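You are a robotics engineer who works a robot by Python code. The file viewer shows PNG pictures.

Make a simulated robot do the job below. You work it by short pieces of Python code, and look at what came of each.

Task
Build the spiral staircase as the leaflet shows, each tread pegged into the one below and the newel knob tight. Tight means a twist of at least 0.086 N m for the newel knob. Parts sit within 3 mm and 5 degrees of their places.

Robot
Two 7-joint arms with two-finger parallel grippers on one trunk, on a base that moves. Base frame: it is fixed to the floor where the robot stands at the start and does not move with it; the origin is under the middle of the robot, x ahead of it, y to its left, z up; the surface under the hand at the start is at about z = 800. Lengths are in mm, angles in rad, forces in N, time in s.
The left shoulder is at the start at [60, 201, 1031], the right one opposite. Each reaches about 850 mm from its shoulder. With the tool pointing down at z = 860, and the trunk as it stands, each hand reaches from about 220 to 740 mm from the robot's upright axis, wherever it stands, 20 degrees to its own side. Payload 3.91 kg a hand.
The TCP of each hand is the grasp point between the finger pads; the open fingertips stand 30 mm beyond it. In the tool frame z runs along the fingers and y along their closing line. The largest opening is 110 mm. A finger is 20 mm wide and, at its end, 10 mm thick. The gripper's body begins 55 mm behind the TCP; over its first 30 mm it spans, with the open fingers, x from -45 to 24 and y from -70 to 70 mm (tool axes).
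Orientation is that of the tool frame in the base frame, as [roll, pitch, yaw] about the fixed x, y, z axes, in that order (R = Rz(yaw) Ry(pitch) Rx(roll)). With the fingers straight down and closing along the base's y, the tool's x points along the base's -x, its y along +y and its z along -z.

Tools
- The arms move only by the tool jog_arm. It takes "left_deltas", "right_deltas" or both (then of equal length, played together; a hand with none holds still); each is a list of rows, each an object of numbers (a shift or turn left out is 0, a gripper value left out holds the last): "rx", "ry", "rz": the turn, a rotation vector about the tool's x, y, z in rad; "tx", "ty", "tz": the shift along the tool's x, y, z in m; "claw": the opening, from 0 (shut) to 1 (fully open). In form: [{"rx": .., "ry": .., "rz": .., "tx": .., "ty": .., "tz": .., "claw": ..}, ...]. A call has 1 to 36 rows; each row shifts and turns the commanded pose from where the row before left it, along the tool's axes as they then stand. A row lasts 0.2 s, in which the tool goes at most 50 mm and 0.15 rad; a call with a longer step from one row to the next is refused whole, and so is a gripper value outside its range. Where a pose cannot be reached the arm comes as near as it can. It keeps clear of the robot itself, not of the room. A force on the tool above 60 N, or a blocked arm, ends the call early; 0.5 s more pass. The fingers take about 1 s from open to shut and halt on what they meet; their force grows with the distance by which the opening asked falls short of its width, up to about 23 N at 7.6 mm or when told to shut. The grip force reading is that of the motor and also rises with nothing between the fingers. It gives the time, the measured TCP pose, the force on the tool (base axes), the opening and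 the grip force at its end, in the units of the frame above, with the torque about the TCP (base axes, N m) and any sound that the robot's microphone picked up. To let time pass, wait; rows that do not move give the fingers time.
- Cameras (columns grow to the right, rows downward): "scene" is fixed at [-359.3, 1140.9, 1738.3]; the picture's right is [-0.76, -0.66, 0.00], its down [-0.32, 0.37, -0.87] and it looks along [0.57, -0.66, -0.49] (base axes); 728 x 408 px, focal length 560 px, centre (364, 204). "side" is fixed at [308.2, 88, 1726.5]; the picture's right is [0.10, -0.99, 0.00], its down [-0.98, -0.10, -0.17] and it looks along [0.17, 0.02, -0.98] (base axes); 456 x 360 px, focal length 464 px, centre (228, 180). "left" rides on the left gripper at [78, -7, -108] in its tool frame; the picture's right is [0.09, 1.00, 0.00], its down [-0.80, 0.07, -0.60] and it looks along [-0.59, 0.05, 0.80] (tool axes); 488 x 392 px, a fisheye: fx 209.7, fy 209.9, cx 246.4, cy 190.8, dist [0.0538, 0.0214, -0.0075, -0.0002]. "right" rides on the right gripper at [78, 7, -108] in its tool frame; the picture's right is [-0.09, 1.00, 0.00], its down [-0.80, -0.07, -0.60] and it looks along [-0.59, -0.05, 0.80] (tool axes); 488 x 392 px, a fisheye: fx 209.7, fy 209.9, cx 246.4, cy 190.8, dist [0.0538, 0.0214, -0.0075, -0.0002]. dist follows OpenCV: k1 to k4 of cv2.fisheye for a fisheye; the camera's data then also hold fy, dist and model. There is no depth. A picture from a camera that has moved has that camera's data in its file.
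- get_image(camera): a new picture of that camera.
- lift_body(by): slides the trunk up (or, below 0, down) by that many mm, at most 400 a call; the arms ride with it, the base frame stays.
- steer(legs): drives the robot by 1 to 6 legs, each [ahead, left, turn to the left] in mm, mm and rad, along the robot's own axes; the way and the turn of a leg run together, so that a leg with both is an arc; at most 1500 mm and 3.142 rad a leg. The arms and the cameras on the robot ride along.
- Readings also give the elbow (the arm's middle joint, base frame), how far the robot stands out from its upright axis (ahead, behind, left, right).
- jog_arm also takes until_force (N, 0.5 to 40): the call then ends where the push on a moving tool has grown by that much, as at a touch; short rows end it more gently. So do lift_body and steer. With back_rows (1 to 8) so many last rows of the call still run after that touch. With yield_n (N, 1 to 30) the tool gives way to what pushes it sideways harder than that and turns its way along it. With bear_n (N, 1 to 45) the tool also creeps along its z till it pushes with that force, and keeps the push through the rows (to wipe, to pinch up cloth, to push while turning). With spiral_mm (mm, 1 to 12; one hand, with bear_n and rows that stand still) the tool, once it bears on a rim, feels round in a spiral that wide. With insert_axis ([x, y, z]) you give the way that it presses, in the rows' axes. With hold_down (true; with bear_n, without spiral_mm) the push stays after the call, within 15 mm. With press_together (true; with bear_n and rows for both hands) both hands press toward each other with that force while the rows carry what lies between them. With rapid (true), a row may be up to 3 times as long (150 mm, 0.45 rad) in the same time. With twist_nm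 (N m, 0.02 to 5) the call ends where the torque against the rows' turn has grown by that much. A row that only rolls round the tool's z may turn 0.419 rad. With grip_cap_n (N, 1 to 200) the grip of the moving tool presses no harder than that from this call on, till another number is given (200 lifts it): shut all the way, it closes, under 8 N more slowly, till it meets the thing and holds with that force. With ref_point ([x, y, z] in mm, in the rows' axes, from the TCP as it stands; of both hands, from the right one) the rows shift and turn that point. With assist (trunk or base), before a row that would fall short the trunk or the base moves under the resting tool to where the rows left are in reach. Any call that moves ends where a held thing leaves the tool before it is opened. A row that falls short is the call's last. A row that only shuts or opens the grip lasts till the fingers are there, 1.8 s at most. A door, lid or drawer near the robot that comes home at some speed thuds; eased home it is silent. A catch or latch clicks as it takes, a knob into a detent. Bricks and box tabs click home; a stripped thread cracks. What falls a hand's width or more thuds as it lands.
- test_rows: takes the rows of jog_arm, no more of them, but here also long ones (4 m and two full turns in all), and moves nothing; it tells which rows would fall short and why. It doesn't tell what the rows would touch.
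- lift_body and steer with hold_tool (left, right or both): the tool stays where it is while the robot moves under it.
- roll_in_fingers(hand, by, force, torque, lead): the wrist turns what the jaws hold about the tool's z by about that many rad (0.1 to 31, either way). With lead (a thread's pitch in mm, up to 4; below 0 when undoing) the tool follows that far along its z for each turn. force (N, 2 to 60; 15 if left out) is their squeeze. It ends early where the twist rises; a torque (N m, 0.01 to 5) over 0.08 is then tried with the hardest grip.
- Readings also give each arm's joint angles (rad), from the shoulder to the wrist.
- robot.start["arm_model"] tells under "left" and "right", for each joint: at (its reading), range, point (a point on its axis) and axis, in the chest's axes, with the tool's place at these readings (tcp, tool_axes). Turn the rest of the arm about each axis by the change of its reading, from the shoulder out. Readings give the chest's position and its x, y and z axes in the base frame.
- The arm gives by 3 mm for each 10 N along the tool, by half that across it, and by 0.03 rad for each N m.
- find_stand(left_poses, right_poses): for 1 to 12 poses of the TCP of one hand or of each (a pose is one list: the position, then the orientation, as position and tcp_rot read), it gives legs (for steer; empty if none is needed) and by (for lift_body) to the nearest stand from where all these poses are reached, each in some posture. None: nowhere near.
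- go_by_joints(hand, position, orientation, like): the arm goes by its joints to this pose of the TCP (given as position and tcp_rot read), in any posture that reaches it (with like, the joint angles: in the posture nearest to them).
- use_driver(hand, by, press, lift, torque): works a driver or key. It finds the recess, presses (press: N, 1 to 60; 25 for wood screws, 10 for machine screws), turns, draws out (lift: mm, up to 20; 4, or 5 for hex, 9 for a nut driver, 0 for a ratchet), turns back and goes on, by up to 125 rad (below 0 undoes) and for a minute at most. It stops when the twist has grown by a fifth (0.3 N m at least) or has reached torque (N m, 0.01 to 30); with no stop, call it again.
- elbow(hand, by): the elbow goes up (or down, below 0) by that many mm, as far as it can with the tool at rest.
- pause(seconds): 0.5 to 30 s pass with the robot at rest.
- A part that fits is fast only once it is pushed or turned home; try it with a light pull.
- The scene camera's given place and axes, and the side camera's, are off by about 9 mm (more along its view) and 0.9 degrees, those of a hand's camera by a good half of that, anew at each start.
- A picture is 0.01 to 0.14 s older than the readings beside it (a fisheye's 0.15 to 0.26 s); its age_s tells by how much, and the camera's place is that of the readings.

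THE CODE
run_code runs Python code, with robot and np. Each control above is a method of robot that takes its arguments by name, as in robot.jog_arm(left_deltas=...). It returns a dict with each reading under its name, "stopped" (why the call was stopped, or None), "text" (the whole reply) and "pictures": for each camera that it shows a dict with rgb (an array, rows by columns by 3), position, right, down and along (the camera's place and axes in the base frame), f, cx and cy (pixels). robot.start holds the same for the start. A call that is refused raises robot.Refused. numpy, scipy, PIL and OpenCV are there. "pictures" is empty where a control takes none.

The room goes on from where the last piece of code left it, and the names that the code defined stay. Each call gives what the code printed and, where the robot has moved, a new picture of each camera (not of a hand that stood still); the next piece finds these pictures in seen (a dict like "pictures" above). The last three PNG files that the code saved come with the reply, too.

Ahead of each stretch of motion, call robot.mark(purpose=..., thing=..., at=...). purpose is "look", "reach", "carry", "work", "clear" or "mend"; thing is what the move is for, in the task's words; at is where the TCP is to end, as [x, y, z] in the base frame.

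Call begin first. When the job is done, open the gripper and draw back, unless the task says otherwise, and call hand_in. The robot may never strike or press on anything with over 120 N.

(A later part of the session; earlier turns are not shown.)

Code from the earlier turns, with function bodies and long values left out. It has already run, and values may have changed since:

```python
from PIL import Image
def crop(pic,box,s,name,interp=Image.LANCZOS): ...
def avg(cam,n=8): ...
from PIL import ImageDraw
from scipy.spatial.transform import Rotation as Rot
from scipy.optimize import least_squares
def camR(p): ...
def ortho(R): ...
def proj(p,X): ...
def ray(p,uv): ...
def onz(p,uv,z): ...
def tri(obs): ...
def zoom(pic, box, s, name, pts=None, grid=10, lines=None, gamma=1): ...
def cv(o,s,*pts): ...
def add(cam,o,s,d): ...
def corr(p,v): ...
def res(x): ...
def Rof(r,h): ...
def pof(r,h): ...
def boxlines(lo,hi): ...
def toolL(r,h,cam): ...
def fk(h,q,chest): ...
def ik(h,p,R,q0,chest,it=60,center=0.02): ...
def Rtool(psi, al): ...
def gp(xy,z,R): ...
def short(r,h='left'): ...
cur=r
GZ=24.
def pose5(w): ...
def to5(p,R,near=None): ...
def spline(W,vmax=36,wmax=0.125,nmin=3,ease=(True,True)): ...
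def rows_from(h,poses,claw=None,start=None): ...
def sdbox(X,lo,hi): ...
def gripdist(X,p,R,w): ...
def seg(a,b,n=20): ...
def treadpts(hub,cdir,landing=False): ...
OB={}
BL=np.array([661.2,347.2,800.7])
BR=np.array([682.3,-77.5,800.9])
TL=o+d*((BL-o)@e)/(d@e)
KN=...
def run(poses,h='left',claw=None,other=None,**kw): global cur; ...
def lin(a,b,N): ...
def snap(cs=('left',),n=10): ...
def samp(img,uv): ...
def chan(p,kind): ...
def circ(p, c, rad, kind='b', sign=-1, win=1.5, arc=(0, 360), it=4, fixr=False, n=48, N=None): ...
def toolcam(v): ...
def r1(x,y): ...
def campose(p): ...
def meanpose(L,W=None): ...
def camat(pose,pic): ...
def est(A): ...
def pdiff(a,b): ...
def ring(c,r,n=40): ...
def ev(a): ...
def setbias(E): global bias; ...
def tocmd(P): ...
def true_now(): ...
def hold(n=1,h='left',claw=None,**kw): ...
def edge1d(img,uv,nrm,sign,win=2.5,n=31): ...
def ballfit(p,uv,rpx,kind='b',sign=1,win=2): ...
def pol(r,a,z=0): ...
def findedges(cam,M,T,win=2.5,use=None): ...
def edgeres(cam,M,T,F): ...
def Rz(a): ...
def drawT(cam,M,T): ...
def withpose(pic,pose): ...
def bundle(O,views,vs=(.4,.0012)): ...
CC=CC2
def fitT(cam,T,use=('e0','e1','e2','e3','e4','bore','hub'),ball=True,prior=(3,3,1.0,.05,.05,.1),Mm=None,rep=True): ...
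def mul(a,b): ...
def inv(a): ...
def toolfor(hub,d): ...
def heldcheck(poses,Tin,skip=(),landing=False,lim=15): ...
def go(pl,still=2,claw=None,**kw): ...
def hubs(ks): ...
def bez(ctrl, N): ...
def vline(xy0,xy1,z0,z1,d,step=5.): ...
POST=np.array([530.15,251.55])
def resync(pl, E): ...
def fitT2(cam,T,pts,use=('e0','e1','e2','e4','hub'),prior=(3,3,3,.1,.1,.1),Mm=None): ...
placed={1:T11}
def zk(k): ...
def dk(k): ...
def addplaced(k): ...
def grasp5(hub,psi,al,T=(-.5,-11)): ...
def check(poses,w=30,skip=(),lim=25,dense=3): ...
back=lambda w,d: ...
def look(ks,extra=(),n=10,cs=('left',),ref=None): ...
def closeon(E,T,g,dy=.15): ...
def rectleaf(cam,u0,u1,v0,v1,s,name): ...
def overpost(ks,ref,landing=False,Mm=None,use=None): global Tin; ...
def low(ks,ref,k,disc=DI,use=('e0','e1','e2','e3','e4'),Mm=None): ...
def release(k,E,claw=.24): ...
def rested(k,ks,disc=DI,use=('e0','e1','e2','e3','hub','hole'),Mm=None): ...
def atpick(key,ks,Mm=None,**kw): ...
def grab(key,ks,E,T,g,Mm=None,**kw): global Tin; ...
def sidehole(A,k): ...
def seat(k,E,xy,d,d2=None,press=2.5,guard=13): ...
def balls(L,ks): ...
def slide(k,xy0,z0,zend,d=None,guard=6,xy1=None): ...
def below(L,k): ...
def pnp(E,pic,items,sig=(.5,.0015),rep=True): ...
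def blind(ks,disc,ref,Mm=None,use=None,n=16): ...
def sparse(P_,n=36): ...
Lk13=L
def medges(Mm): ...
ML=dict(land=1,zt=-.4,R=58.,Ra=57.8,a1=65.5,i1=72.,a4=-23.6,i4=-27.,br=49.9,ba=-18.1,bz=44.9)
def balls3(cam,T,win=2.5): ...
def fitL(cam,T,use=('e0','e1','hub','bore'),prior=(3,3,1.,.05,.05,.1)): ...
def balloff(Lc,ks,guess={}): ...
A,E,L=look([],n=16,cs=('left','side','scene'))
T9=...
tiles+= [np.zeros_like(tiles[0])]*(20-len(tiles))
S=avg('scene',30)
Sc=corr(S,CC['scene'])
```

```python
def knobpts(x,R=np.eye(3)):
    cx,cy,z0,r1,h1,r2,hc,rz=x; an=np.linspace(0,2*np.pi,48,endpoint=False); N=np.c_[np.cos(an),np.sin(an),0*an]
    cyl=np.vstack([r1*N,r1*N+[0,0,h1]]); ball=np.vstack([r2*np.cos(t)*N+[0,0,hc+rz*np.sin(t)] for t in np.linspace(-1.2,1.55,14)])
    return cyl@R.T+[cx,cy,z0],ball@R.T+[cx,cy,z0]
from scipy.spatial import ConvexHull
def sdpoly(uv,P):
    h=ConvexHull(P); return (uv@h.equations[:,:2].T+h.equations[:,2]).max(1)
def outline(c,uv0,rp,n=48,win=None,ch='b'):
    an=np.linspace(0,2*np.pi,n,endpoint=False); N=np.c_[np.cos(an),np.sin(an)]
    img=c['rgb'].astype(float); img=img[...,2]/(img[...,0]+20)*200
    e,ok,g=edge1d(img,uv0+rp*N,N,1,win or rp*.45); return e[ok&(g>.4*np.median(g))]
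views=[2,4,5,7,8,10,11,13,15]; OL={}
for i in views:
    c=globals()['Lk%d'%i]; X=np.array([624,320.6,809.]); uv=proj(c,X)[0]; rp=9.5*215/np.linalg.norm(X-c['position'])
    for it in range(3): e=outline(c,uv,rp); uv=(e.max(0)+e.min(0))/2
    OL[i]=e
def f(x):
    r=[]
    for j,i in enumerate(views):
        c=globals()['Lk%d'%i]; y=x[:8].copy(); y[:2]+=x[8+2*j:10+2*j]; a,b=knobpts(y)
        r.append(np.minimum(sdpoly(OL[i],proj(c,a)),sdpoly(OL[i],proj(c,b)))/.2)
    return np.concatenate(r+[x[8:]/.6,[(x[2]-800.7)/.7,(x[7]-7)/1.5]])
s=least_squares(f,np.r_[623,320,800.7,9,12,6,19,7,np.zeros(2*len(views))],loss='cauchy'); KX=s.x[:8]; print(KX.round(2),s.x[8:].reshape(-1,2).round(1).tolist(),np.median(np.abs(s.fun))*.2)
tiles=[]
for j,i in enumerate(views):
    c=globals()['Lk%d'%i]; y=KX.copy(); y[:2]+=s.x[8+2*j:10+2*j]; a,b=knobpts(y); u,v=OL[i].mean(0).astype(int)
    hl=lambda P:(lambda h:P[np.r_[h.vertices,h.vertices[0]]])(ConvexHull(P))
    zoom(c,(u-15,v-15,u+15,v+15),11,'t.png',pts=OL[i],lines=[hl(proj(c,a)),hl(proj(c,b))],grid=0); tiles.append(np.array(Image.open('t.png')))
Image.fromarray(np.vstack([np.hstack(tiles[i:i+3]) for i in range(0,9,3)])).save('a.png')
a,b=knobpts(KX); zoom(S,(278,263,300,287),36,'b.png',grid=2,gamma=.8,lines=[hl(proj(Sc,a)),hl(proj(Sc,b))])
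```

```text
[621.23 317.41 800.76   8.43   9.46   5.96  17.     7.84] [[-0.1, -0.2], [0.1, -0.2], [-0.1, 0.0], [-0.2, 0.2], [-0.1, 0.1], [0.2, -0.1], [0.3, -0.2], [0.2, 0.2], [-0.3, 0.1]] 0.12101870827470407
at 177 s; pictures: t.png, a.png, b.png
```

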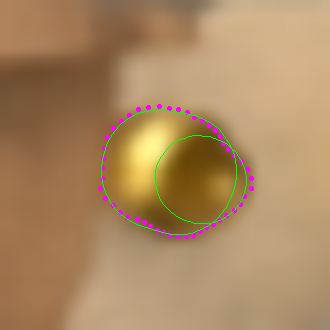

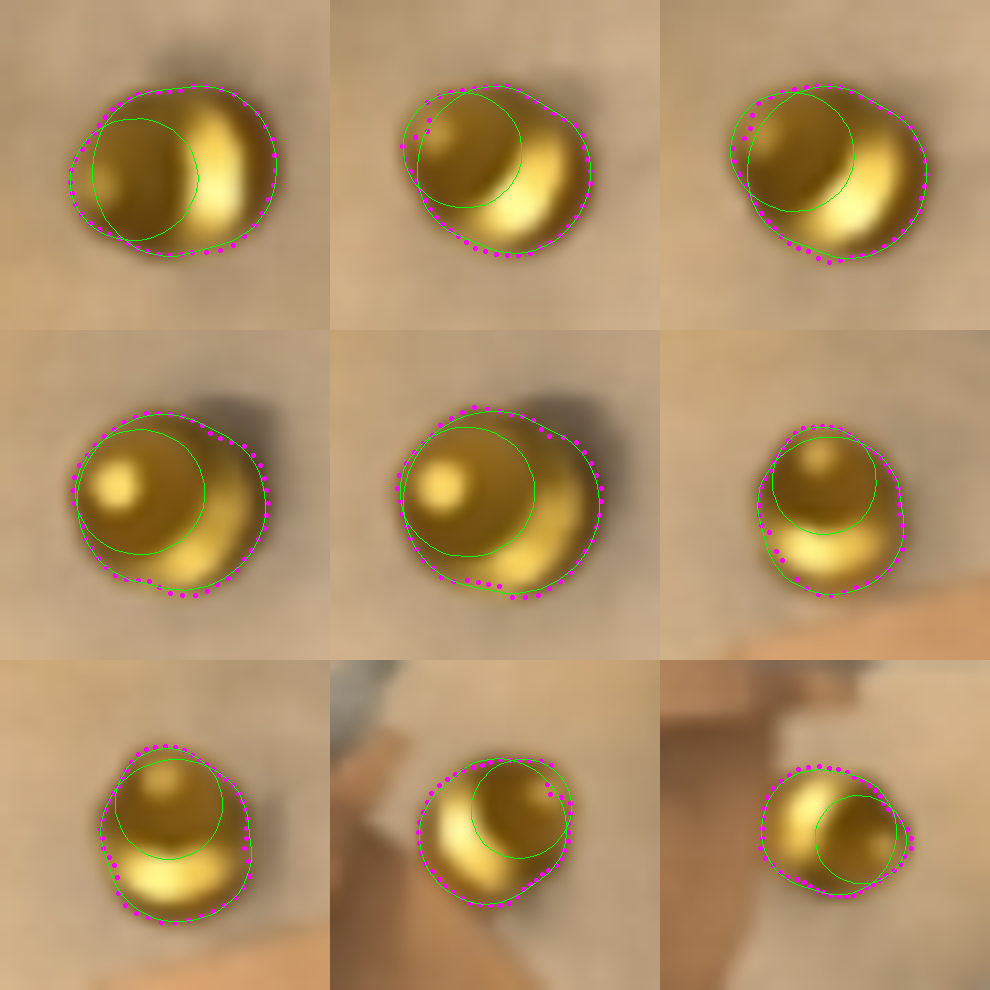

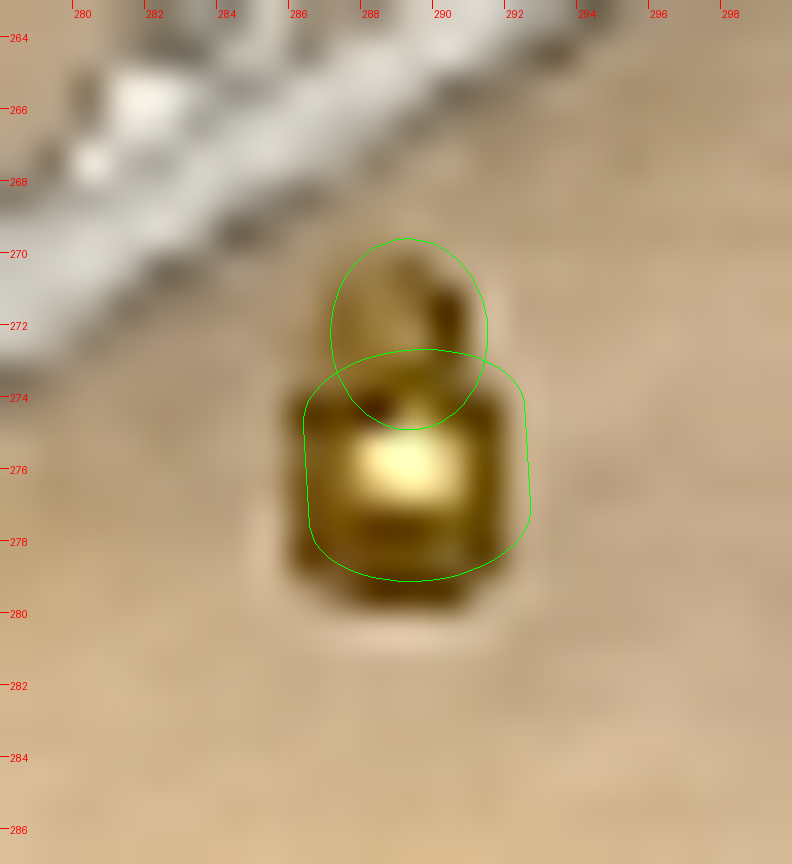

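```python
KN0=np.array([621.25,317.4,800.8])
a,b=knobpts(KX); OB['knob']=np.vstack([a,b])
for psi in range(0,181,10):
    P_=pose5([*KN0[:2],KN0[2]+2+6,psi,0]); Ps=[(P_[0]+[0,0,z],P_[1]) for z in (220,160,120,80,40,0)]
    print(psi,check(Ps,w=28,skip=('knob',),lim=22,dense=5))
print(GZ)
am=robot.start['arm_model']['left']; print(am)
```

```text
0 leaflet/cam 14.2@5.0; s6/body 10.3@4.4; s6/motor 20.2@5.0; s7/body 10.8@4.0; s7/motor 4.3@4.0; s7/wrist 18.4@5.0; s8/motor 8.8@4.4; s8/wrist 21.9@4.6; s8/hous 15.5@5.0
10 leaflet/cam 15.8@5.0; s6/motor 13.0@4.4; s6/body 19.2@5.0; s7/motor 4.0@5.0; s7/body 19.3@5.0; s7/wrist 18.4@5.0; s8/motor 11.7@4.4; s8/wrist 21.9@4.6; s8/hous 15.5@5.0
20 leaflet/cam 19.5@5.0; s6/motor 7.0@4.4; s7/motor 5.6@4.0; s7/wrist 18.4@5.0; s8/motor 12.9@4.4; s8/wrist 21.9@4.6; s8/hous 15.5@5.0
30 leaflet/tip 21.6@5.0; s6/motor 9.4@5.0; s7/motor 8.8@4.0; s7/wrist 18.4@5.0; s8/motor 12.3@3.6; s8/wrist 21.9@4.6; s8/hous 15.5@5.0
40 leaflet/tip 19.3@5.0; s6/motor 12.0@5.0; s7/motor 9.1@4.0; s7/wrist 18.4@5.0; s8/motor 10.0@4.4; s8/wrist 21.9@4.6; s8/hous 15.5@5.0
50 leaflet/tip 18.6@5.0; s6/motor 12.8@4.4; s7/motor 6.1@5.0; s7/wrist 18.4@5.0; s8/motor 6.9@3.6; s8/wrist 21.9@4.6; s8/hous 15.5@5.0
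60 leaflet/tip 16.2@5.0; s6/motor 11.9@4.4; s7/motor 4.4@5.0; s7/body 20.6@4.0; s7/wrist 18.4@5.0; s8/motor 11.9@4.6; s8/body 20.6@4.4; s8/wrist 21.9@4.6; s8/hous 15.5@5.0
70 leaflet/tip 15.6@5.0; leaflet/fing 21.8@5.0; s6/motor 9.3@5.0; s7/motor 4.0@5.0; s7/body 12.3@4.0; s7/wrist 18.4@5.0; s8/body 11.8@4.4; s8/motor 19.2@4.4; s8/wrist 21.9@4.6; s8/hous 15.5@5.0
80 leaflet/tip 16.8@5.0; s6/motor 7.1@4.4; s7/motor 7.2@5.0; s7/body 4.6@5.0; s7/wrist 18.4@5.0; s8/body 4.1@4.4; s8/wrist 21.9@4.6; s8/hous 15.5@5.0
90 leaflet/tip 17.5@5.0; disc/tip 20.6@4.8; disc/fing 21.7@5.0; s6/motor 12.3@5.0; s6/body 20.2@5.0; s7/motor 12.5@4.0; s7/body -0.5@4.8; s7/wrist 18.4@5.0; s8/body 0.8@4.4; s8/wrist 21.9@4.6; s8/hous 15.5@5.0
100 leaflet/tip 17.0@5.0; disc/tip 19.6@5.0; disc/fing 20.3@5.0; s6/body 13.0@4.4; s6/motor 19.4@4.4; s7/body -1.3@4.8; s7/motor 19.3@5.0; s7/wrist 18.4@5.0; s8/body 3.7@4.4; s8/wrist 21.9@4.6; s8/hous 15.5@5.0
110 leaflet/tip 15.7@5.0; leaflet/fing 21.9@5.0; disc/tip 20.3@4.8; disc/fing 20.9@5.0; s6/body 4.7@4.4; s7/body -1.9@4.8; s7/wrist 18.4@5.0; s8/body 4.9@4.4; s8/wrist 21.9@4.6; s8/hous 15.5@5.0
120 leaflet/tip 16.0@5.0; disc/tip 21.3@4.8; disc/fing 21.5@5.0; s6/body 1.4@5.0; s7/body 0.8@4.0; s7/wrist 18.4@5.0; s8/body 4.3@3.6; s8/wrist 21.9@4.6; s8/hous 15.5@5.0
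130 leaflet/tip 17.6@5.0; disc/tip 21.3@5.0; disc/fing 21.6@5.0; s6/body 4.0@5.0; s7/body 1.1@4.0; s7/wrist 18.4@5.0; s8/body 2.0@4.4; s8/wrist 21.9@4.6; s8/hous 15.5@5.0
140 leaflet/tip 18.0@5.0; disc/tip 19.9@4.8; disc/fing 20.6@5.0; s6/body 4.8@4.4; s7/body -1.4@4.0; s7/wrist 18.4@5.0; s8/body 3.4@3.6; s8/wrist 21.9@4.6; s8/hous 15.5@5.0
150 leaflet/tip 20.1@5.0; disc/tip 19.7@5.0; disc/fing 20.5@5.0; s6/body 3.9@4.4; s7/body -1.7@4.0; s7/wrist 18.4@5.0; s8/body 11.8@3.6; s8/wrist 21.9@4.6; s8/hous 15.5@5.0
160 disc/tip 21.0@5.0; disc/fing 21.2@5.0; s6/body 1.3@5.0; s7/body -0.9@4.8; s7/wrist 18.4@5.0; s8/body 19.2@4.4; s8/cam 12.2@5.0; s8/wrist 21.9@4.6; s8/hous 15.5@5.0; s8/stalk 21.1@5.0; s9/cam 12.1@4.6
170 s6/body 3.0@5.0; s7/body 3.8@5.0; s7/wrist 18.4@5.0; s7/stalk 17.7@5.0; s7/cam 20.9@5.0; s8/stalk 8.7@5.0; s8/cam -2.6@5.0; s8/wrist 21.9@4.6; s8/hous 15.5@5.0; s9/cam -2.9@4.6; s9/stalk 10.0@5.0
180 s6/body 10.3@4.4; s7/body 10.8@4.0; s7/wrist 18.4@5.0; s7/stalk 12.4@5.0; s7/cam 13.4@5.0; s8/cam -16.4@5.0; s8/stalk -3.3@5.0; s8/wrist 21.9@4.6; s8/hous 15.5@5.0; s9/cam -17.6@4.6; s9/stalk 7.0@4.6
24.0
{'at': [-0.1131, 0.14521, 0.00489, 1.54165, -0.34907, 1.50151, 0.15045], 'range': [[-2.25147, 2.25147], [-1.46608, 2.05949], [-2.56563, 2.56563], [0.03491, 2.6529], [-2.86234, 2.86234], [-2.00713, 2.00713], [-3.00197, 3.00197]], 'point': [[58.8, 145.9, -150.8], [58.6, 201.0, 0.4], [73.0, 233.8, 95.2], [106.7, 310.4, 316.6], [205.2, 295.4, 309.8], [414.5, 263.7, 295.5], [414.6, 263.7, 225.5]], 'axis': [[-0.0013, 0.3425, 0.9395], [0.1134, 0.9335, -0.3402], [-0.1425, -0.3236, -0.9354], [0.1182, 0.9327, -0.3406], [-0.9865, 0.1496, 0.0674], [0.15, 0.9887, 0.0007], [-0.0019, -0.0004, 1.0]], 'slides': [False, False, False, False, False, False, False], 'tcp': [414.9, 263.8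, 90.5], 'tool_axes': [[-1.0, 0.0, -0.0019], [0.0, 1.0, 0.0004], [0.0019, 0.0004, -1.0]]}
at 177 s; pictures: none, as the robot has not moved
```

```python
def boxlines(P_,lo,hi):
    c=np.array([[x,y,z] for x in (lo[0],hi[0]) for y in (lo[1],hi[1]) for z in (lo[2],hi[2])],float)@P_[1].T+P_[0]
    return [c[[i,j]] for i in range(8) for j in range(i+1,8) if bin(i^j).count('1')==1]
def griplines(P_,w=26):
    Ls=boxlines(P_,[-24,-53,-100],[24,53,-55])+boxlines(P_,[-45,-24,-100],[-24,24,-55])
    an=np.linspace(0,2*np.pi,30)
    for z in (-100,-140,-180): Ls.append(np.c_[36*np.cos(an),36*np.sin(an),0*an+z]@P_[1].T+P_[0])
    return Ls
PR=(pof(cur,'right'),Rof(cur,'right'))
zoom(Sc,(295,120,385,235),9,'a.png',gamma=.5,lines=[proj(Sc,l) for l in griplines(E)])
zoom(Sc,(435,35,515,150),9,'b.png',gamma=.5,lines=[proj(Sc,l) for l in griplines(PR)])
Rc=avg('right',8); zoom(Rc,(0,0,488,392),2,'c.png',gamma=.6,lines=[proj(Rc,l) for l in griplines(E)],grid=50)
```

```text
at 177 s; pictures: a.png, b.png, c.png
```

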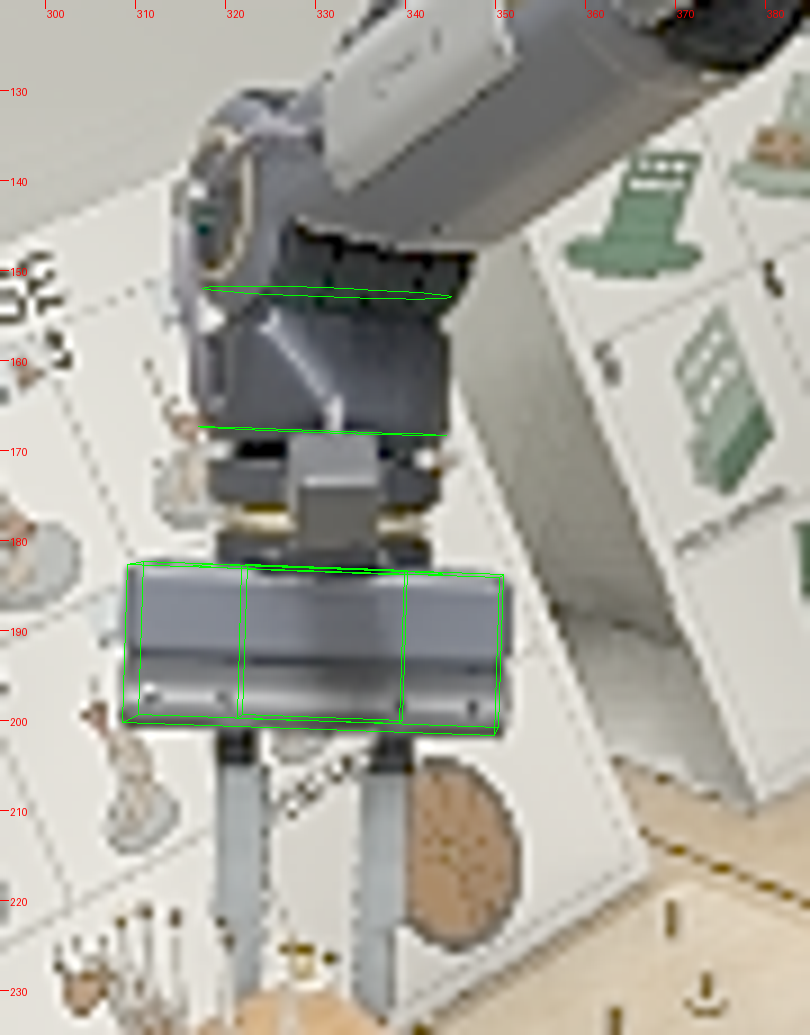

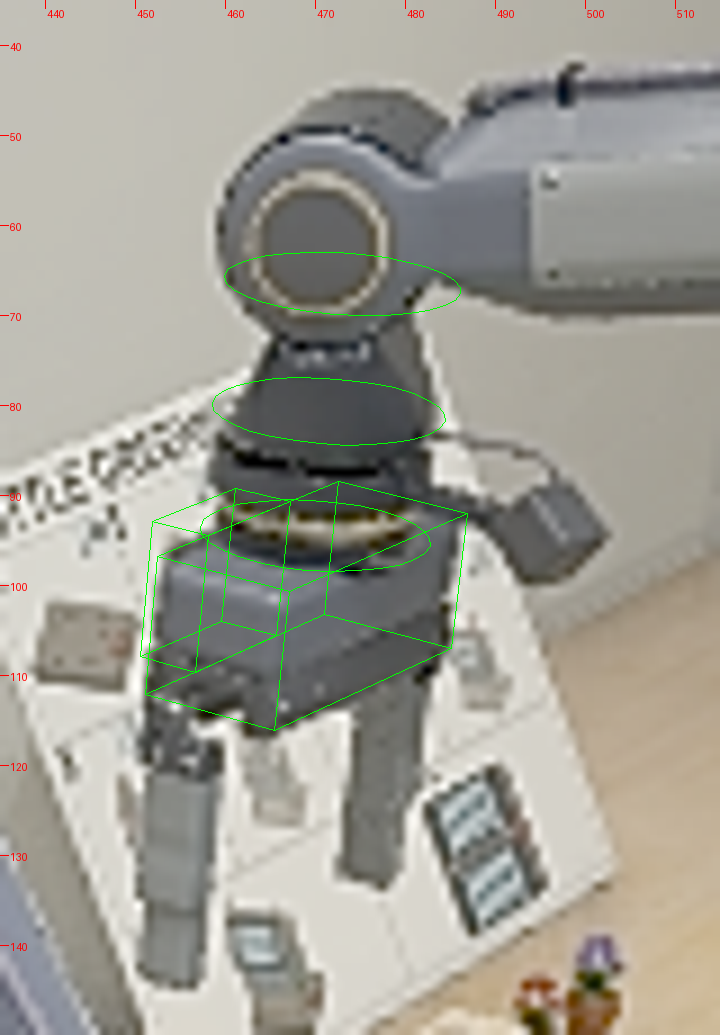

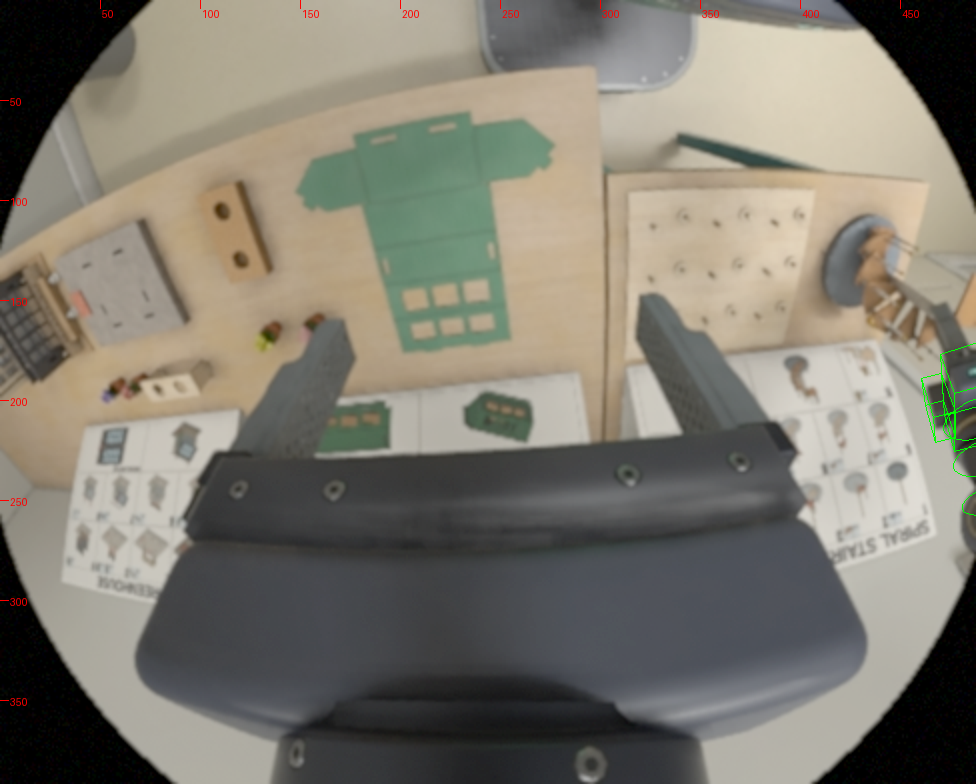

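```python
Rc=avg('right',24)
zoom(Rc,(408,95,488,285),5.5,'c.png',gamma=.55,grid=10)
zoom(Rc,(438,150,488,270),9,'b.png',gamma=.5,lines=[proj(Rc,l) for l in griplines(E)],grid=10)
zoom(Rc,(408,100,488,190),12,'a.png',gamma=.7,grid=10)
```

```text
at 177 s; pictures: c.png, b.png, a.png
```

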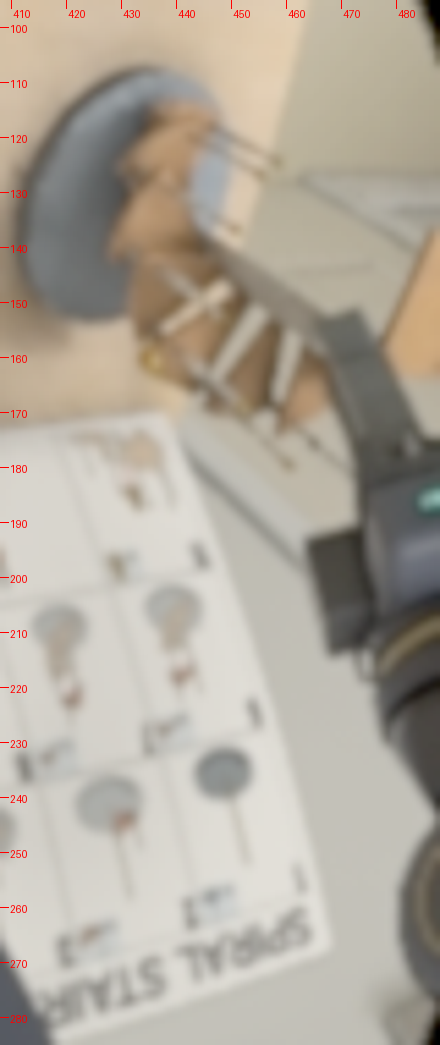

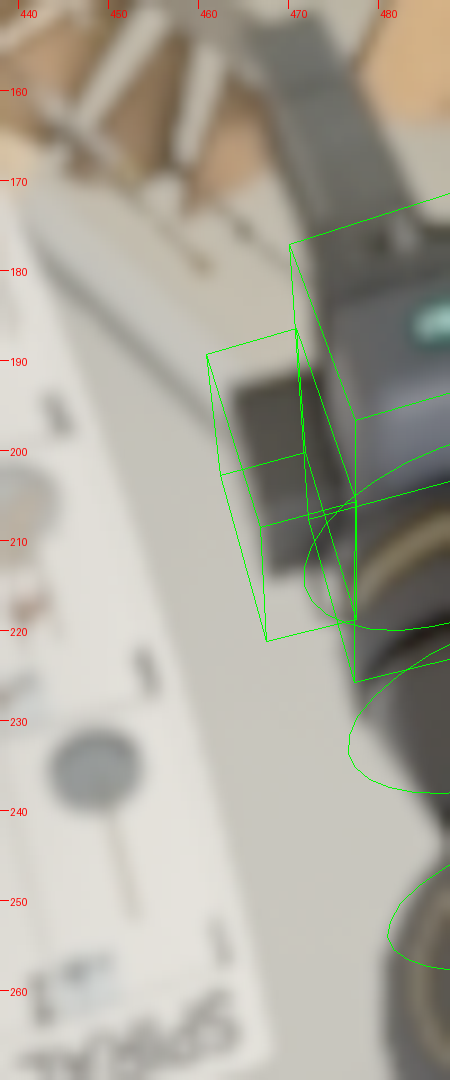

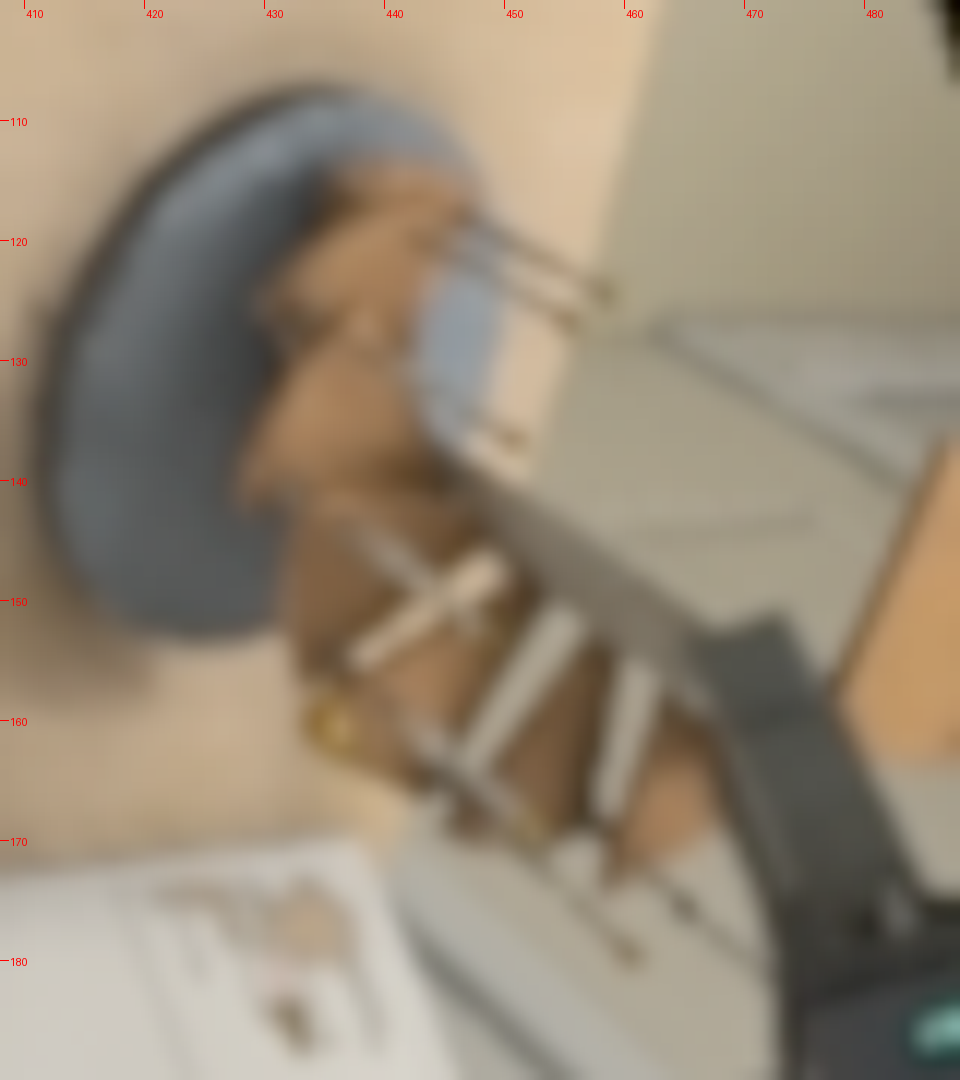

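```python
setbias(E); w0=to5(*E,near=130); z0=E[1][:,2]; e=ev(36)
gk=np.r_[KN0[:2],KN0[2]+2.2+6,36,0]; g4=gk+[0,0,5,0,0]
W=[w0,w0+np.r_[-z0*20+[0,0,15],0,0],np.r_[w0[:3]+[10,-8,85],118,20],np.r_[585,288,1075,70,4],np.r_[KN0[:2]+e[:2]*16,1040,38,-2],np.r_[KN0[:2]+e[:2]*12,930,36,-2],np.r_[KN0[:2]+e[:2]*5,850,36,-1],g4]
pl=spline(W,vmax=30); print(len(pl))
for p in pl: print(to5(*p).round(1))
print(check([E]+pl,w=28,lim=22,dense=6))
print(robot.test_rows(left_deltas=rows_from('left',tocmd(pl),None))['text'])
```

```text
24
[535.1 247.  962.9 130.5  26. ]
[537.4 244.6 977.3 129.7  25.6]
[ 541.   242.8 1000.6  126.2   24. ]
[ 545.5  244.5 1021.7  119.6   21.3]
[ 550.   248.5 1034.8  113.    18.8]
[ 555.   253.6 1044.3  106.3   16.4]
[ 560.4  259.4 1051.4   99.6   14. ]
[ 566.3  265.7 1056.8   92.9   11.8]
[ 572.5  272.4 1060.6   86.1    9.6]
[ 579.2  279.4 1063.    79.3    7.6]
[ 586.6  286.7 1063.7   72.5    5.6]
[ 594.7  294.2 1062.3   65.6    3.8]
[ 603.6  302.  1058.3   58.7    2.2]
[ 613.1  310.  1050.2   51.8    0.7]
[ 622.9  318.  1034.3   44.8   -0.7]
[ 629.8  323.4 1006.5   39.5   -1.6]
[631.5 324.8 976.9  37.4  -1.9]
[630.9 324.4 947.1  36.5  -1.9]
[629.5 323.4 917.5  36.2  -1.7]
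[627.7 322.1 887.8  36.1  -1.4]
[625.5 320.5 858.2  36.   -1. ]
[623.4 319.  834.6  36.   -0.5]
[621.9 317.9 819.9  36.   -0.2]
[621.2 317.4 814.   36.    0. ]
post/tip 12.7@2.2; post/fing 14.0@0.0; leaflet/tip 21.2@24.0; knob/tip 5.6@24.0; knob/fing 13.7@24.0; s6/tip 21.6@0.0; s6/fing 19.3@0.0; s6/motor 11.1@24.0; s7/tip 15.0@0.0; s7/fing 15.8@1.0; s7/motor 9.4@24.0; s7/wrist 19.2@24.0; s8/tip 4.4@0.0; s8/motor 13.1@22.8; s8/hous 18.3@24.0; s8/wrist 21.9@24.0; s9/tip 5.1@1.5; s9/fing 12.5@0.0
every row is in reach
at 177 s; pictures: scene, side
```

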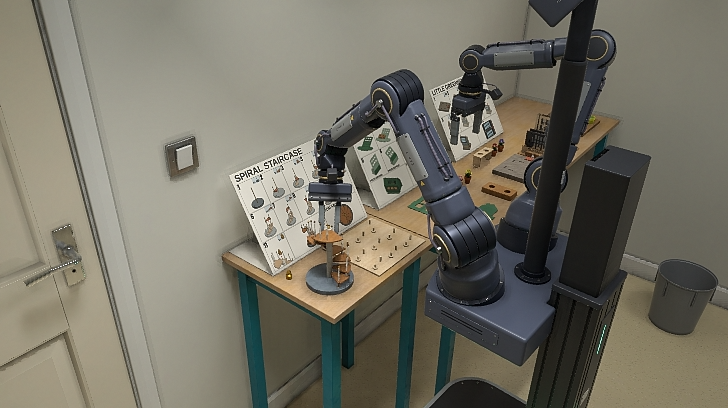

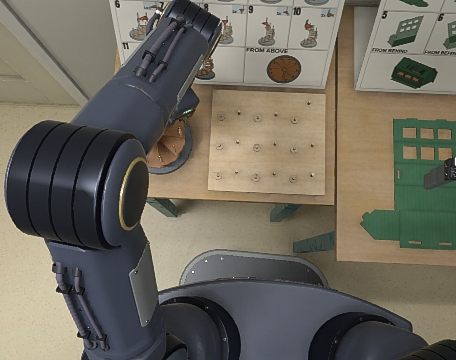

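```python
wm=np.r_[KN0[:2]+e[:2]*7,880,36,-1.3]
W=[w0,w0+np.r_[-z0*20+[0,0,15],0,0],np.r_[w0[:3]+[10,-8,85],118,20],np.r_[585,288,1075,70,4],np.r_[KN0[:2]+e[:2]*16,1040,38,-2],np.r_[KN0[:2]+e[:2]*12,940,36,-2],wm]
pl=spline(W,vmax=32); print(len(pl)); print(check([E]+pl,w=28,lim=22,dense=6))
robot.mark(purpose='reach',thing='newel knob',at=pose5(gk)[0].tolist())
r=go(pl,claw=.25)
A,E,L=look([],n=16,cs=('left','scene'),ref=pl[-1]); print(pdiff(E,pl[-1])); Lk18=L; E18=E
hl=lambda P:(lambda h:P[np.r_[h.vertices,h.vertices[0]]])(ConvexHull(P))
a,b=knobpts(KX); u,v=proj(L,KN0+[0,0,10])[0].astype(int)
zoom(L,(u-30,v-30,u+30,v+30),14,'a.png',lines=[hl(proj(L,a)),hl(proj(L,b))],grid=5)
zoom(A['scene'],(245,165,375,300),7,'b.png',grid=10,gamma=.7)
```

```text
22
post/tip 12.8@2.2; post/fing 14.0@0.0; s6/tip 21.6@0.0; s6/fing 19.3@0.0; s7/tip 15.0@0.0; s7/fing 15.8@1.0; s8/tip 4.4@0.0; s9/tip 5.1@1.5; s9/fing 12.5@0.0
t 182.2 left w5 [626.75 321.44 880.7   35.98  -1.09] err [ 2.08  0.94 -0.23] [ 0.18 -0.04 -0.01] F [0.2, 0.3, -0.1] T [-0.01, 0.01, 0.01] w 26.9 g 0.1 q [ 0.15  0.73 -0.1   1.46 -0.34  0.92 -2.53] chest 1079.2 ["left joints allow a turn about the tool's z of: [0.698, -6.283]", 'stops so far: 1']
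pnp [0. 0. 0.] [0. 0. 0.] res 0.0 n 0
(array([-0.35, -0.09,  0.71]), array([ 0.23, -0.  ,  0.01]))
at 182 s; pictures: scene, left, side, a.png, b.png
```

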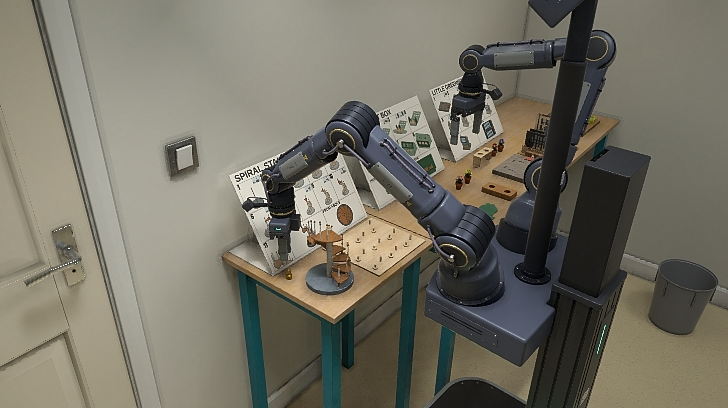

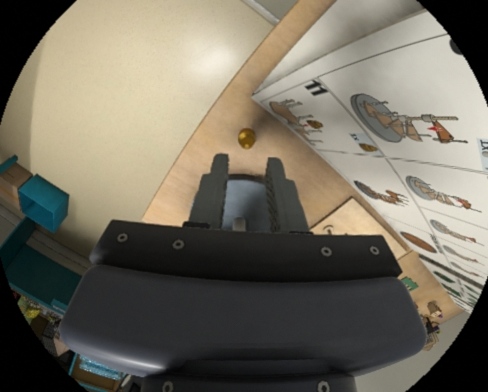

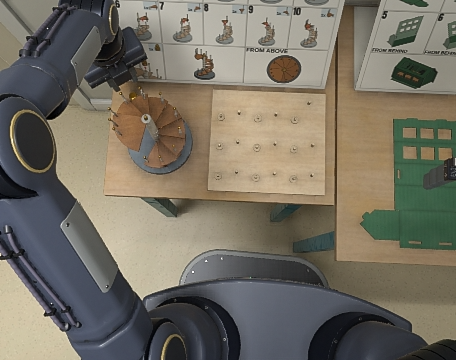

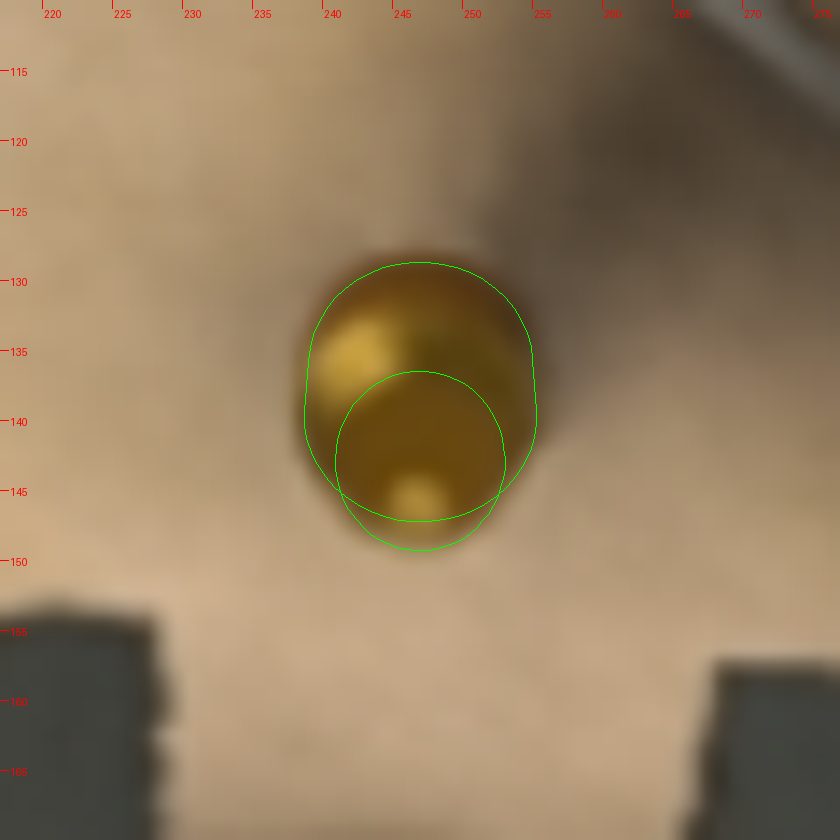

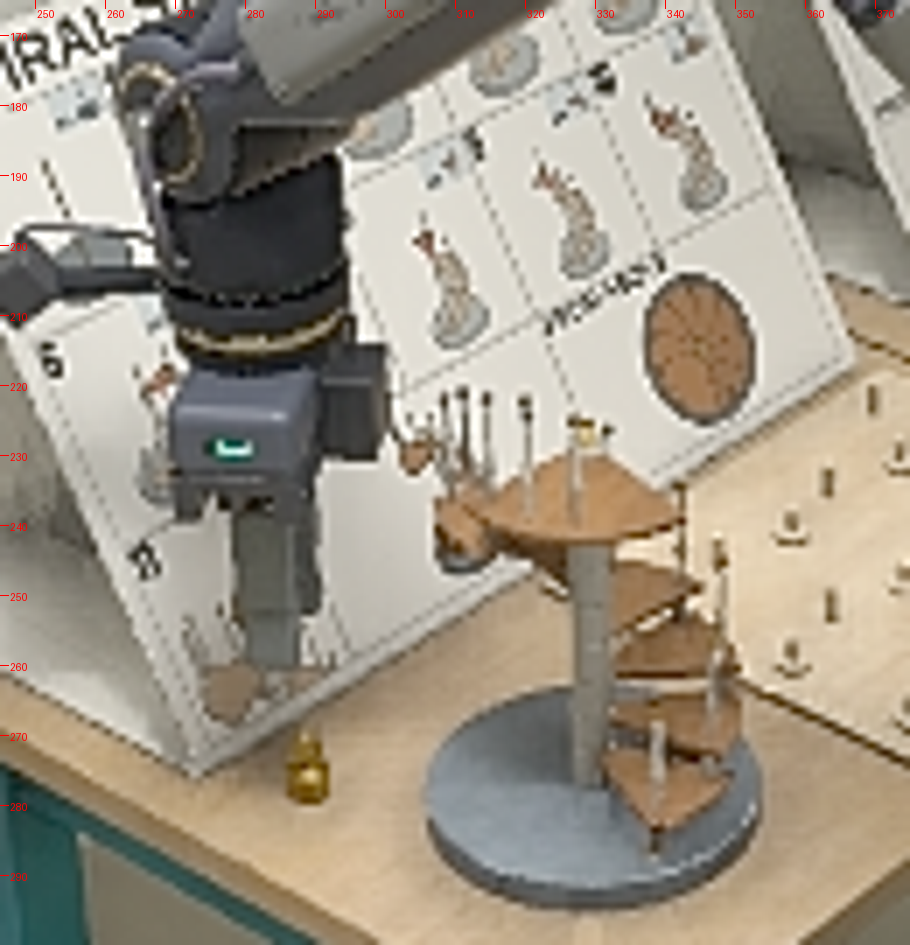

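```python
SD=corr(avg('side',16),CC['side']); SD0=SD
bl=np.array([np.array([*POST,zk(k)])+pol(49.9,dk(k)-18.1,44.9) for k in range(1,10)]+[np.array([*POST,zk(9)])+pol(49.9,dk(9)+a,44.9) for a in (1.9,21.9)])
zoom(SD,(100,80,200,180),9,'b.png',pts=proj(SD,bl))
def outl(c,KXx,R=np.eye(3),n=60,win=2.,mask=None):
    a,b=knobpts(KXx,R); pa,pb=proj(c,a),proj(c,b); P=hl(np.vstack([pa,pb])); cen=P.mean(0)
    d=np.r_[0,np.cumsum(np.linalg.norm(np.diff(P,axis=0),axis=1))]; s=np.linspace(0,d[-1],n,endpoint=False); uv=np.c_[np.interp(s,d,P[:,0]),np.interp(s,d,P[:,1])]
    t=np.roll(uv,-1,0)-np.roll(uv,1,0); t/=np.linalg.norm(t,axis=1)[:,None]; N=np.c_[t[:,1],-t[:,0]]; N*=np.sign((N*(uv-cen)).sum(1))[:,None]
    img=c['rgb'].astype(float)[...,2]
    e_,ok,g=edge1d(img,uv,N,1,win); ok&=g>.4*np.median(g)
    if mask is not None: ok&=mask(e_)
    return e_[ok]
o=outl(L,KX); OL[18]=o; views2=views+[18]
def f(x):
    r=[]
    for j,i in enumerate(views2):
        c=globals()['Lk%d'%i]; y=x[:8].copy(); y[:2]+=x[8+2*j:10+2*j]; a,b=knobpts(y)
        r.append(np.minimum(sdpoly(OL[i],proj(c,a)),sdpoly(OL[i],proj(c,b)))/.2)
    return np.concatenate(r+[x[8:]/.5,[(x[2]-800.7)/1.5,(x[7]-7)/1.5]])
s=least_squares(f,np.r_[KX,np.zeros(2*len(views2))],loss='soft_l1'); print(s.x[:8].round(2),s.x[8:].reshape(-1,2).round(1).tolist())
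KX2=s.x[:8].copy(); KX2[:2]+=s.x[-2:]
a,b=knobpts(KX2); zoom(L,(u-20,v-20,u+20,v+20),20,'a.png',pts=o,lines=[hl(proj(L,a)),hl(proj(L,b))],grid=5)
```

```text
[621.   317.25 801.72   8.47   9.36   6.18  16.26   8.21] [[-0.2, -0.2], [-0.1, -0.2], [-0.3, -0.0], [-0.1, 0.1], [0.0, 0.0], [0.2, -0.1], [0.2, -0.2], [0.1, 0.1], [-0.3, 0.1], [0.6, 0.7]]
at 182 s; pictures: b.png, a.png
```

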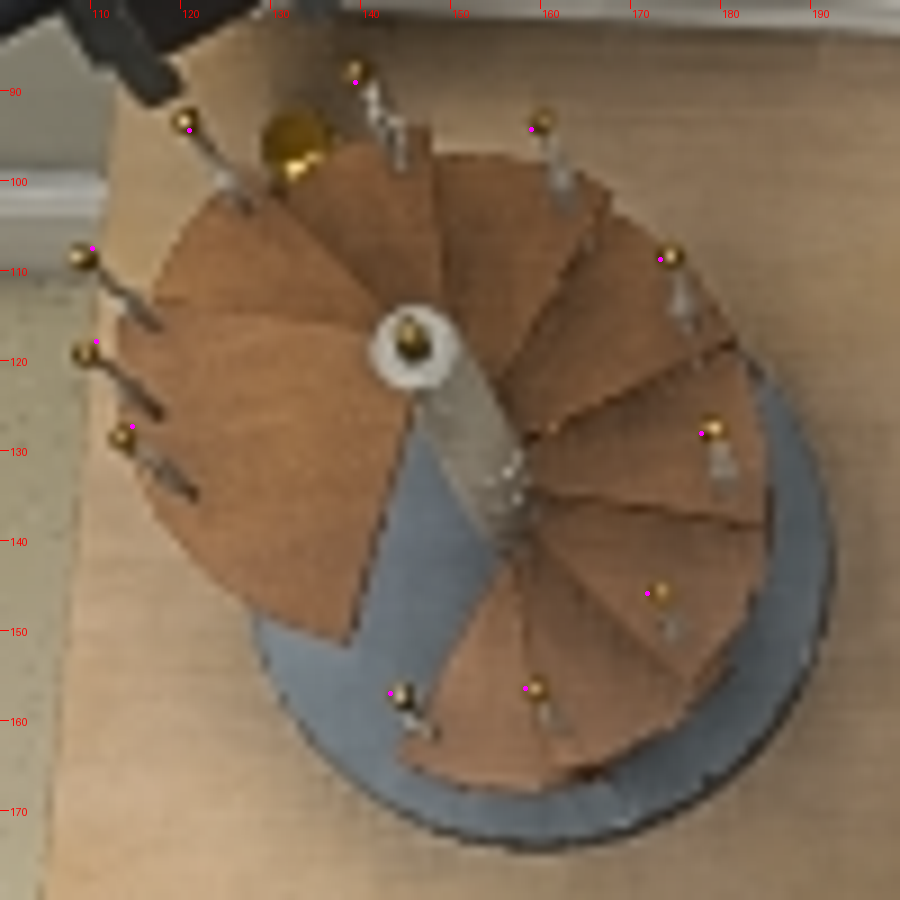

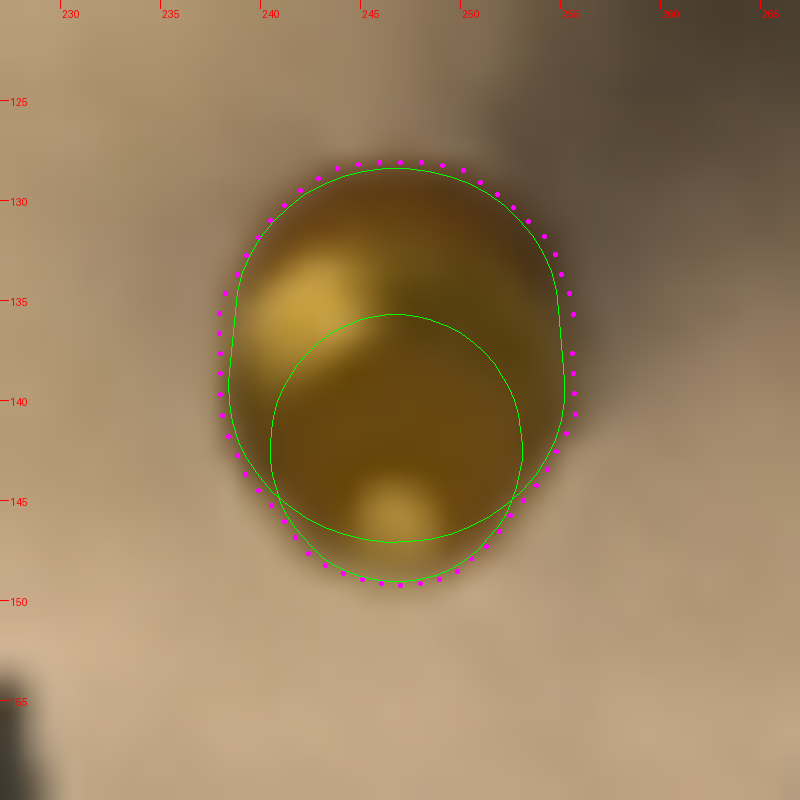

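```python
setbias(E); w0=to5(*E,near=36)
gk=np.r_[621.4,317.7,809.9,36,0]
pl=spline([w0,np.r_[gk[:2]+e[:2]*3,840,36,-.6],gk+[0,0,10,0,0],gk],vmax=20,nmin=6); print(len(pl)); print(check([E]+pl,w=27,lim=22,dense=6))
r=go(pl,claw=.25)
A,E,L=look([],n=20,cs=('left','scene'),ref=pl[-1]); print(pdiff(E,pl[-1])); Lk19=L; E19=E
def fitK(c,K0,free=(0,1),mask=None,R=np.eye(3),it=3):
    K=K0.copy(); free=list(free)
    for i in range(it):
        o=outl(c,K,R,mask=mask,win=3 if i==0 else 2)
        def f(x):
            y=K.copy(); y[free]=x; a,b=knobpts(y,R); return np.minimum(sdpoly(o,proj(c,a)),sdpoly(o,proj(c,b)))
        s=least_squares(f,K[free],loss='cauchy',f_scale=.4); K[free]=s.x
    print('knob',K.round(2),'res',np.median(np.abs(s.fun)).round(2),len(o)); return K,o
K,o=fitK(L,KX2,free=(0,1,3,4,5,6))
print('in tool',E[1].T@(K[:3]-E[0]))
a,b=knobpts(K); u,v=proj(L,K[:3]+[0,0,10])[0].astype(int)
zoom(L,(u-35,v-30,u+35,v+35),14,'a.png',pts=o,lines=[hl(proj(L,a)),hl(proj(L,b))],grid=5,gamma=.7)
zoom(L,(u-35,v-30,u+35,v+35),14,'c.png',grid=5,gamma=.6)
zoom(A['scene'],(245,195,375,300),7,'b.png',grid=10,gamma=.7)
```

```text
7
leaflet/tip 20.4@7.0; knob/tip 4.9@5.7; knob/fing 10.7@7.0; s6/motor 11.4@7.0; s7/motor 9.7@6.8; s7/wrist 18.7@7.0; s8/motor 12.9@4.8; s8/hous 16.3@7.0
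t 184.1 left w5 [621.4  317.67 810.9   35.98  -0.23] err [1.99 1.08 0.77] [-0.04  0.18  0.01] F [0.4, 0.2, 0.1] T [0.02, 0.02, -0.03] w 26.9 g 0.1 q [ 0.18  0.86 -0.12  1.5  -0.38  0.74 -2.49] chest 1079.2 ["left joints allow a turn about the tool's z of: [0.873, -6.283]", 'stops so far: 1']
pnp [0. 0. 0.] [0. 0. 0.] res 0.0 n 0
(array([-0.21, -0.55,  0.33]), array([-0.04,  0.15,  0.02]))
knob [623.02 318.78 801.72   7.07  15.55   7.22  15.75   8.21] res 0.21 47
in tool [ 2.521 -0.218 32.503]
at 184 s; pictures: scene, left, side, a.png, c.png, b.png
```

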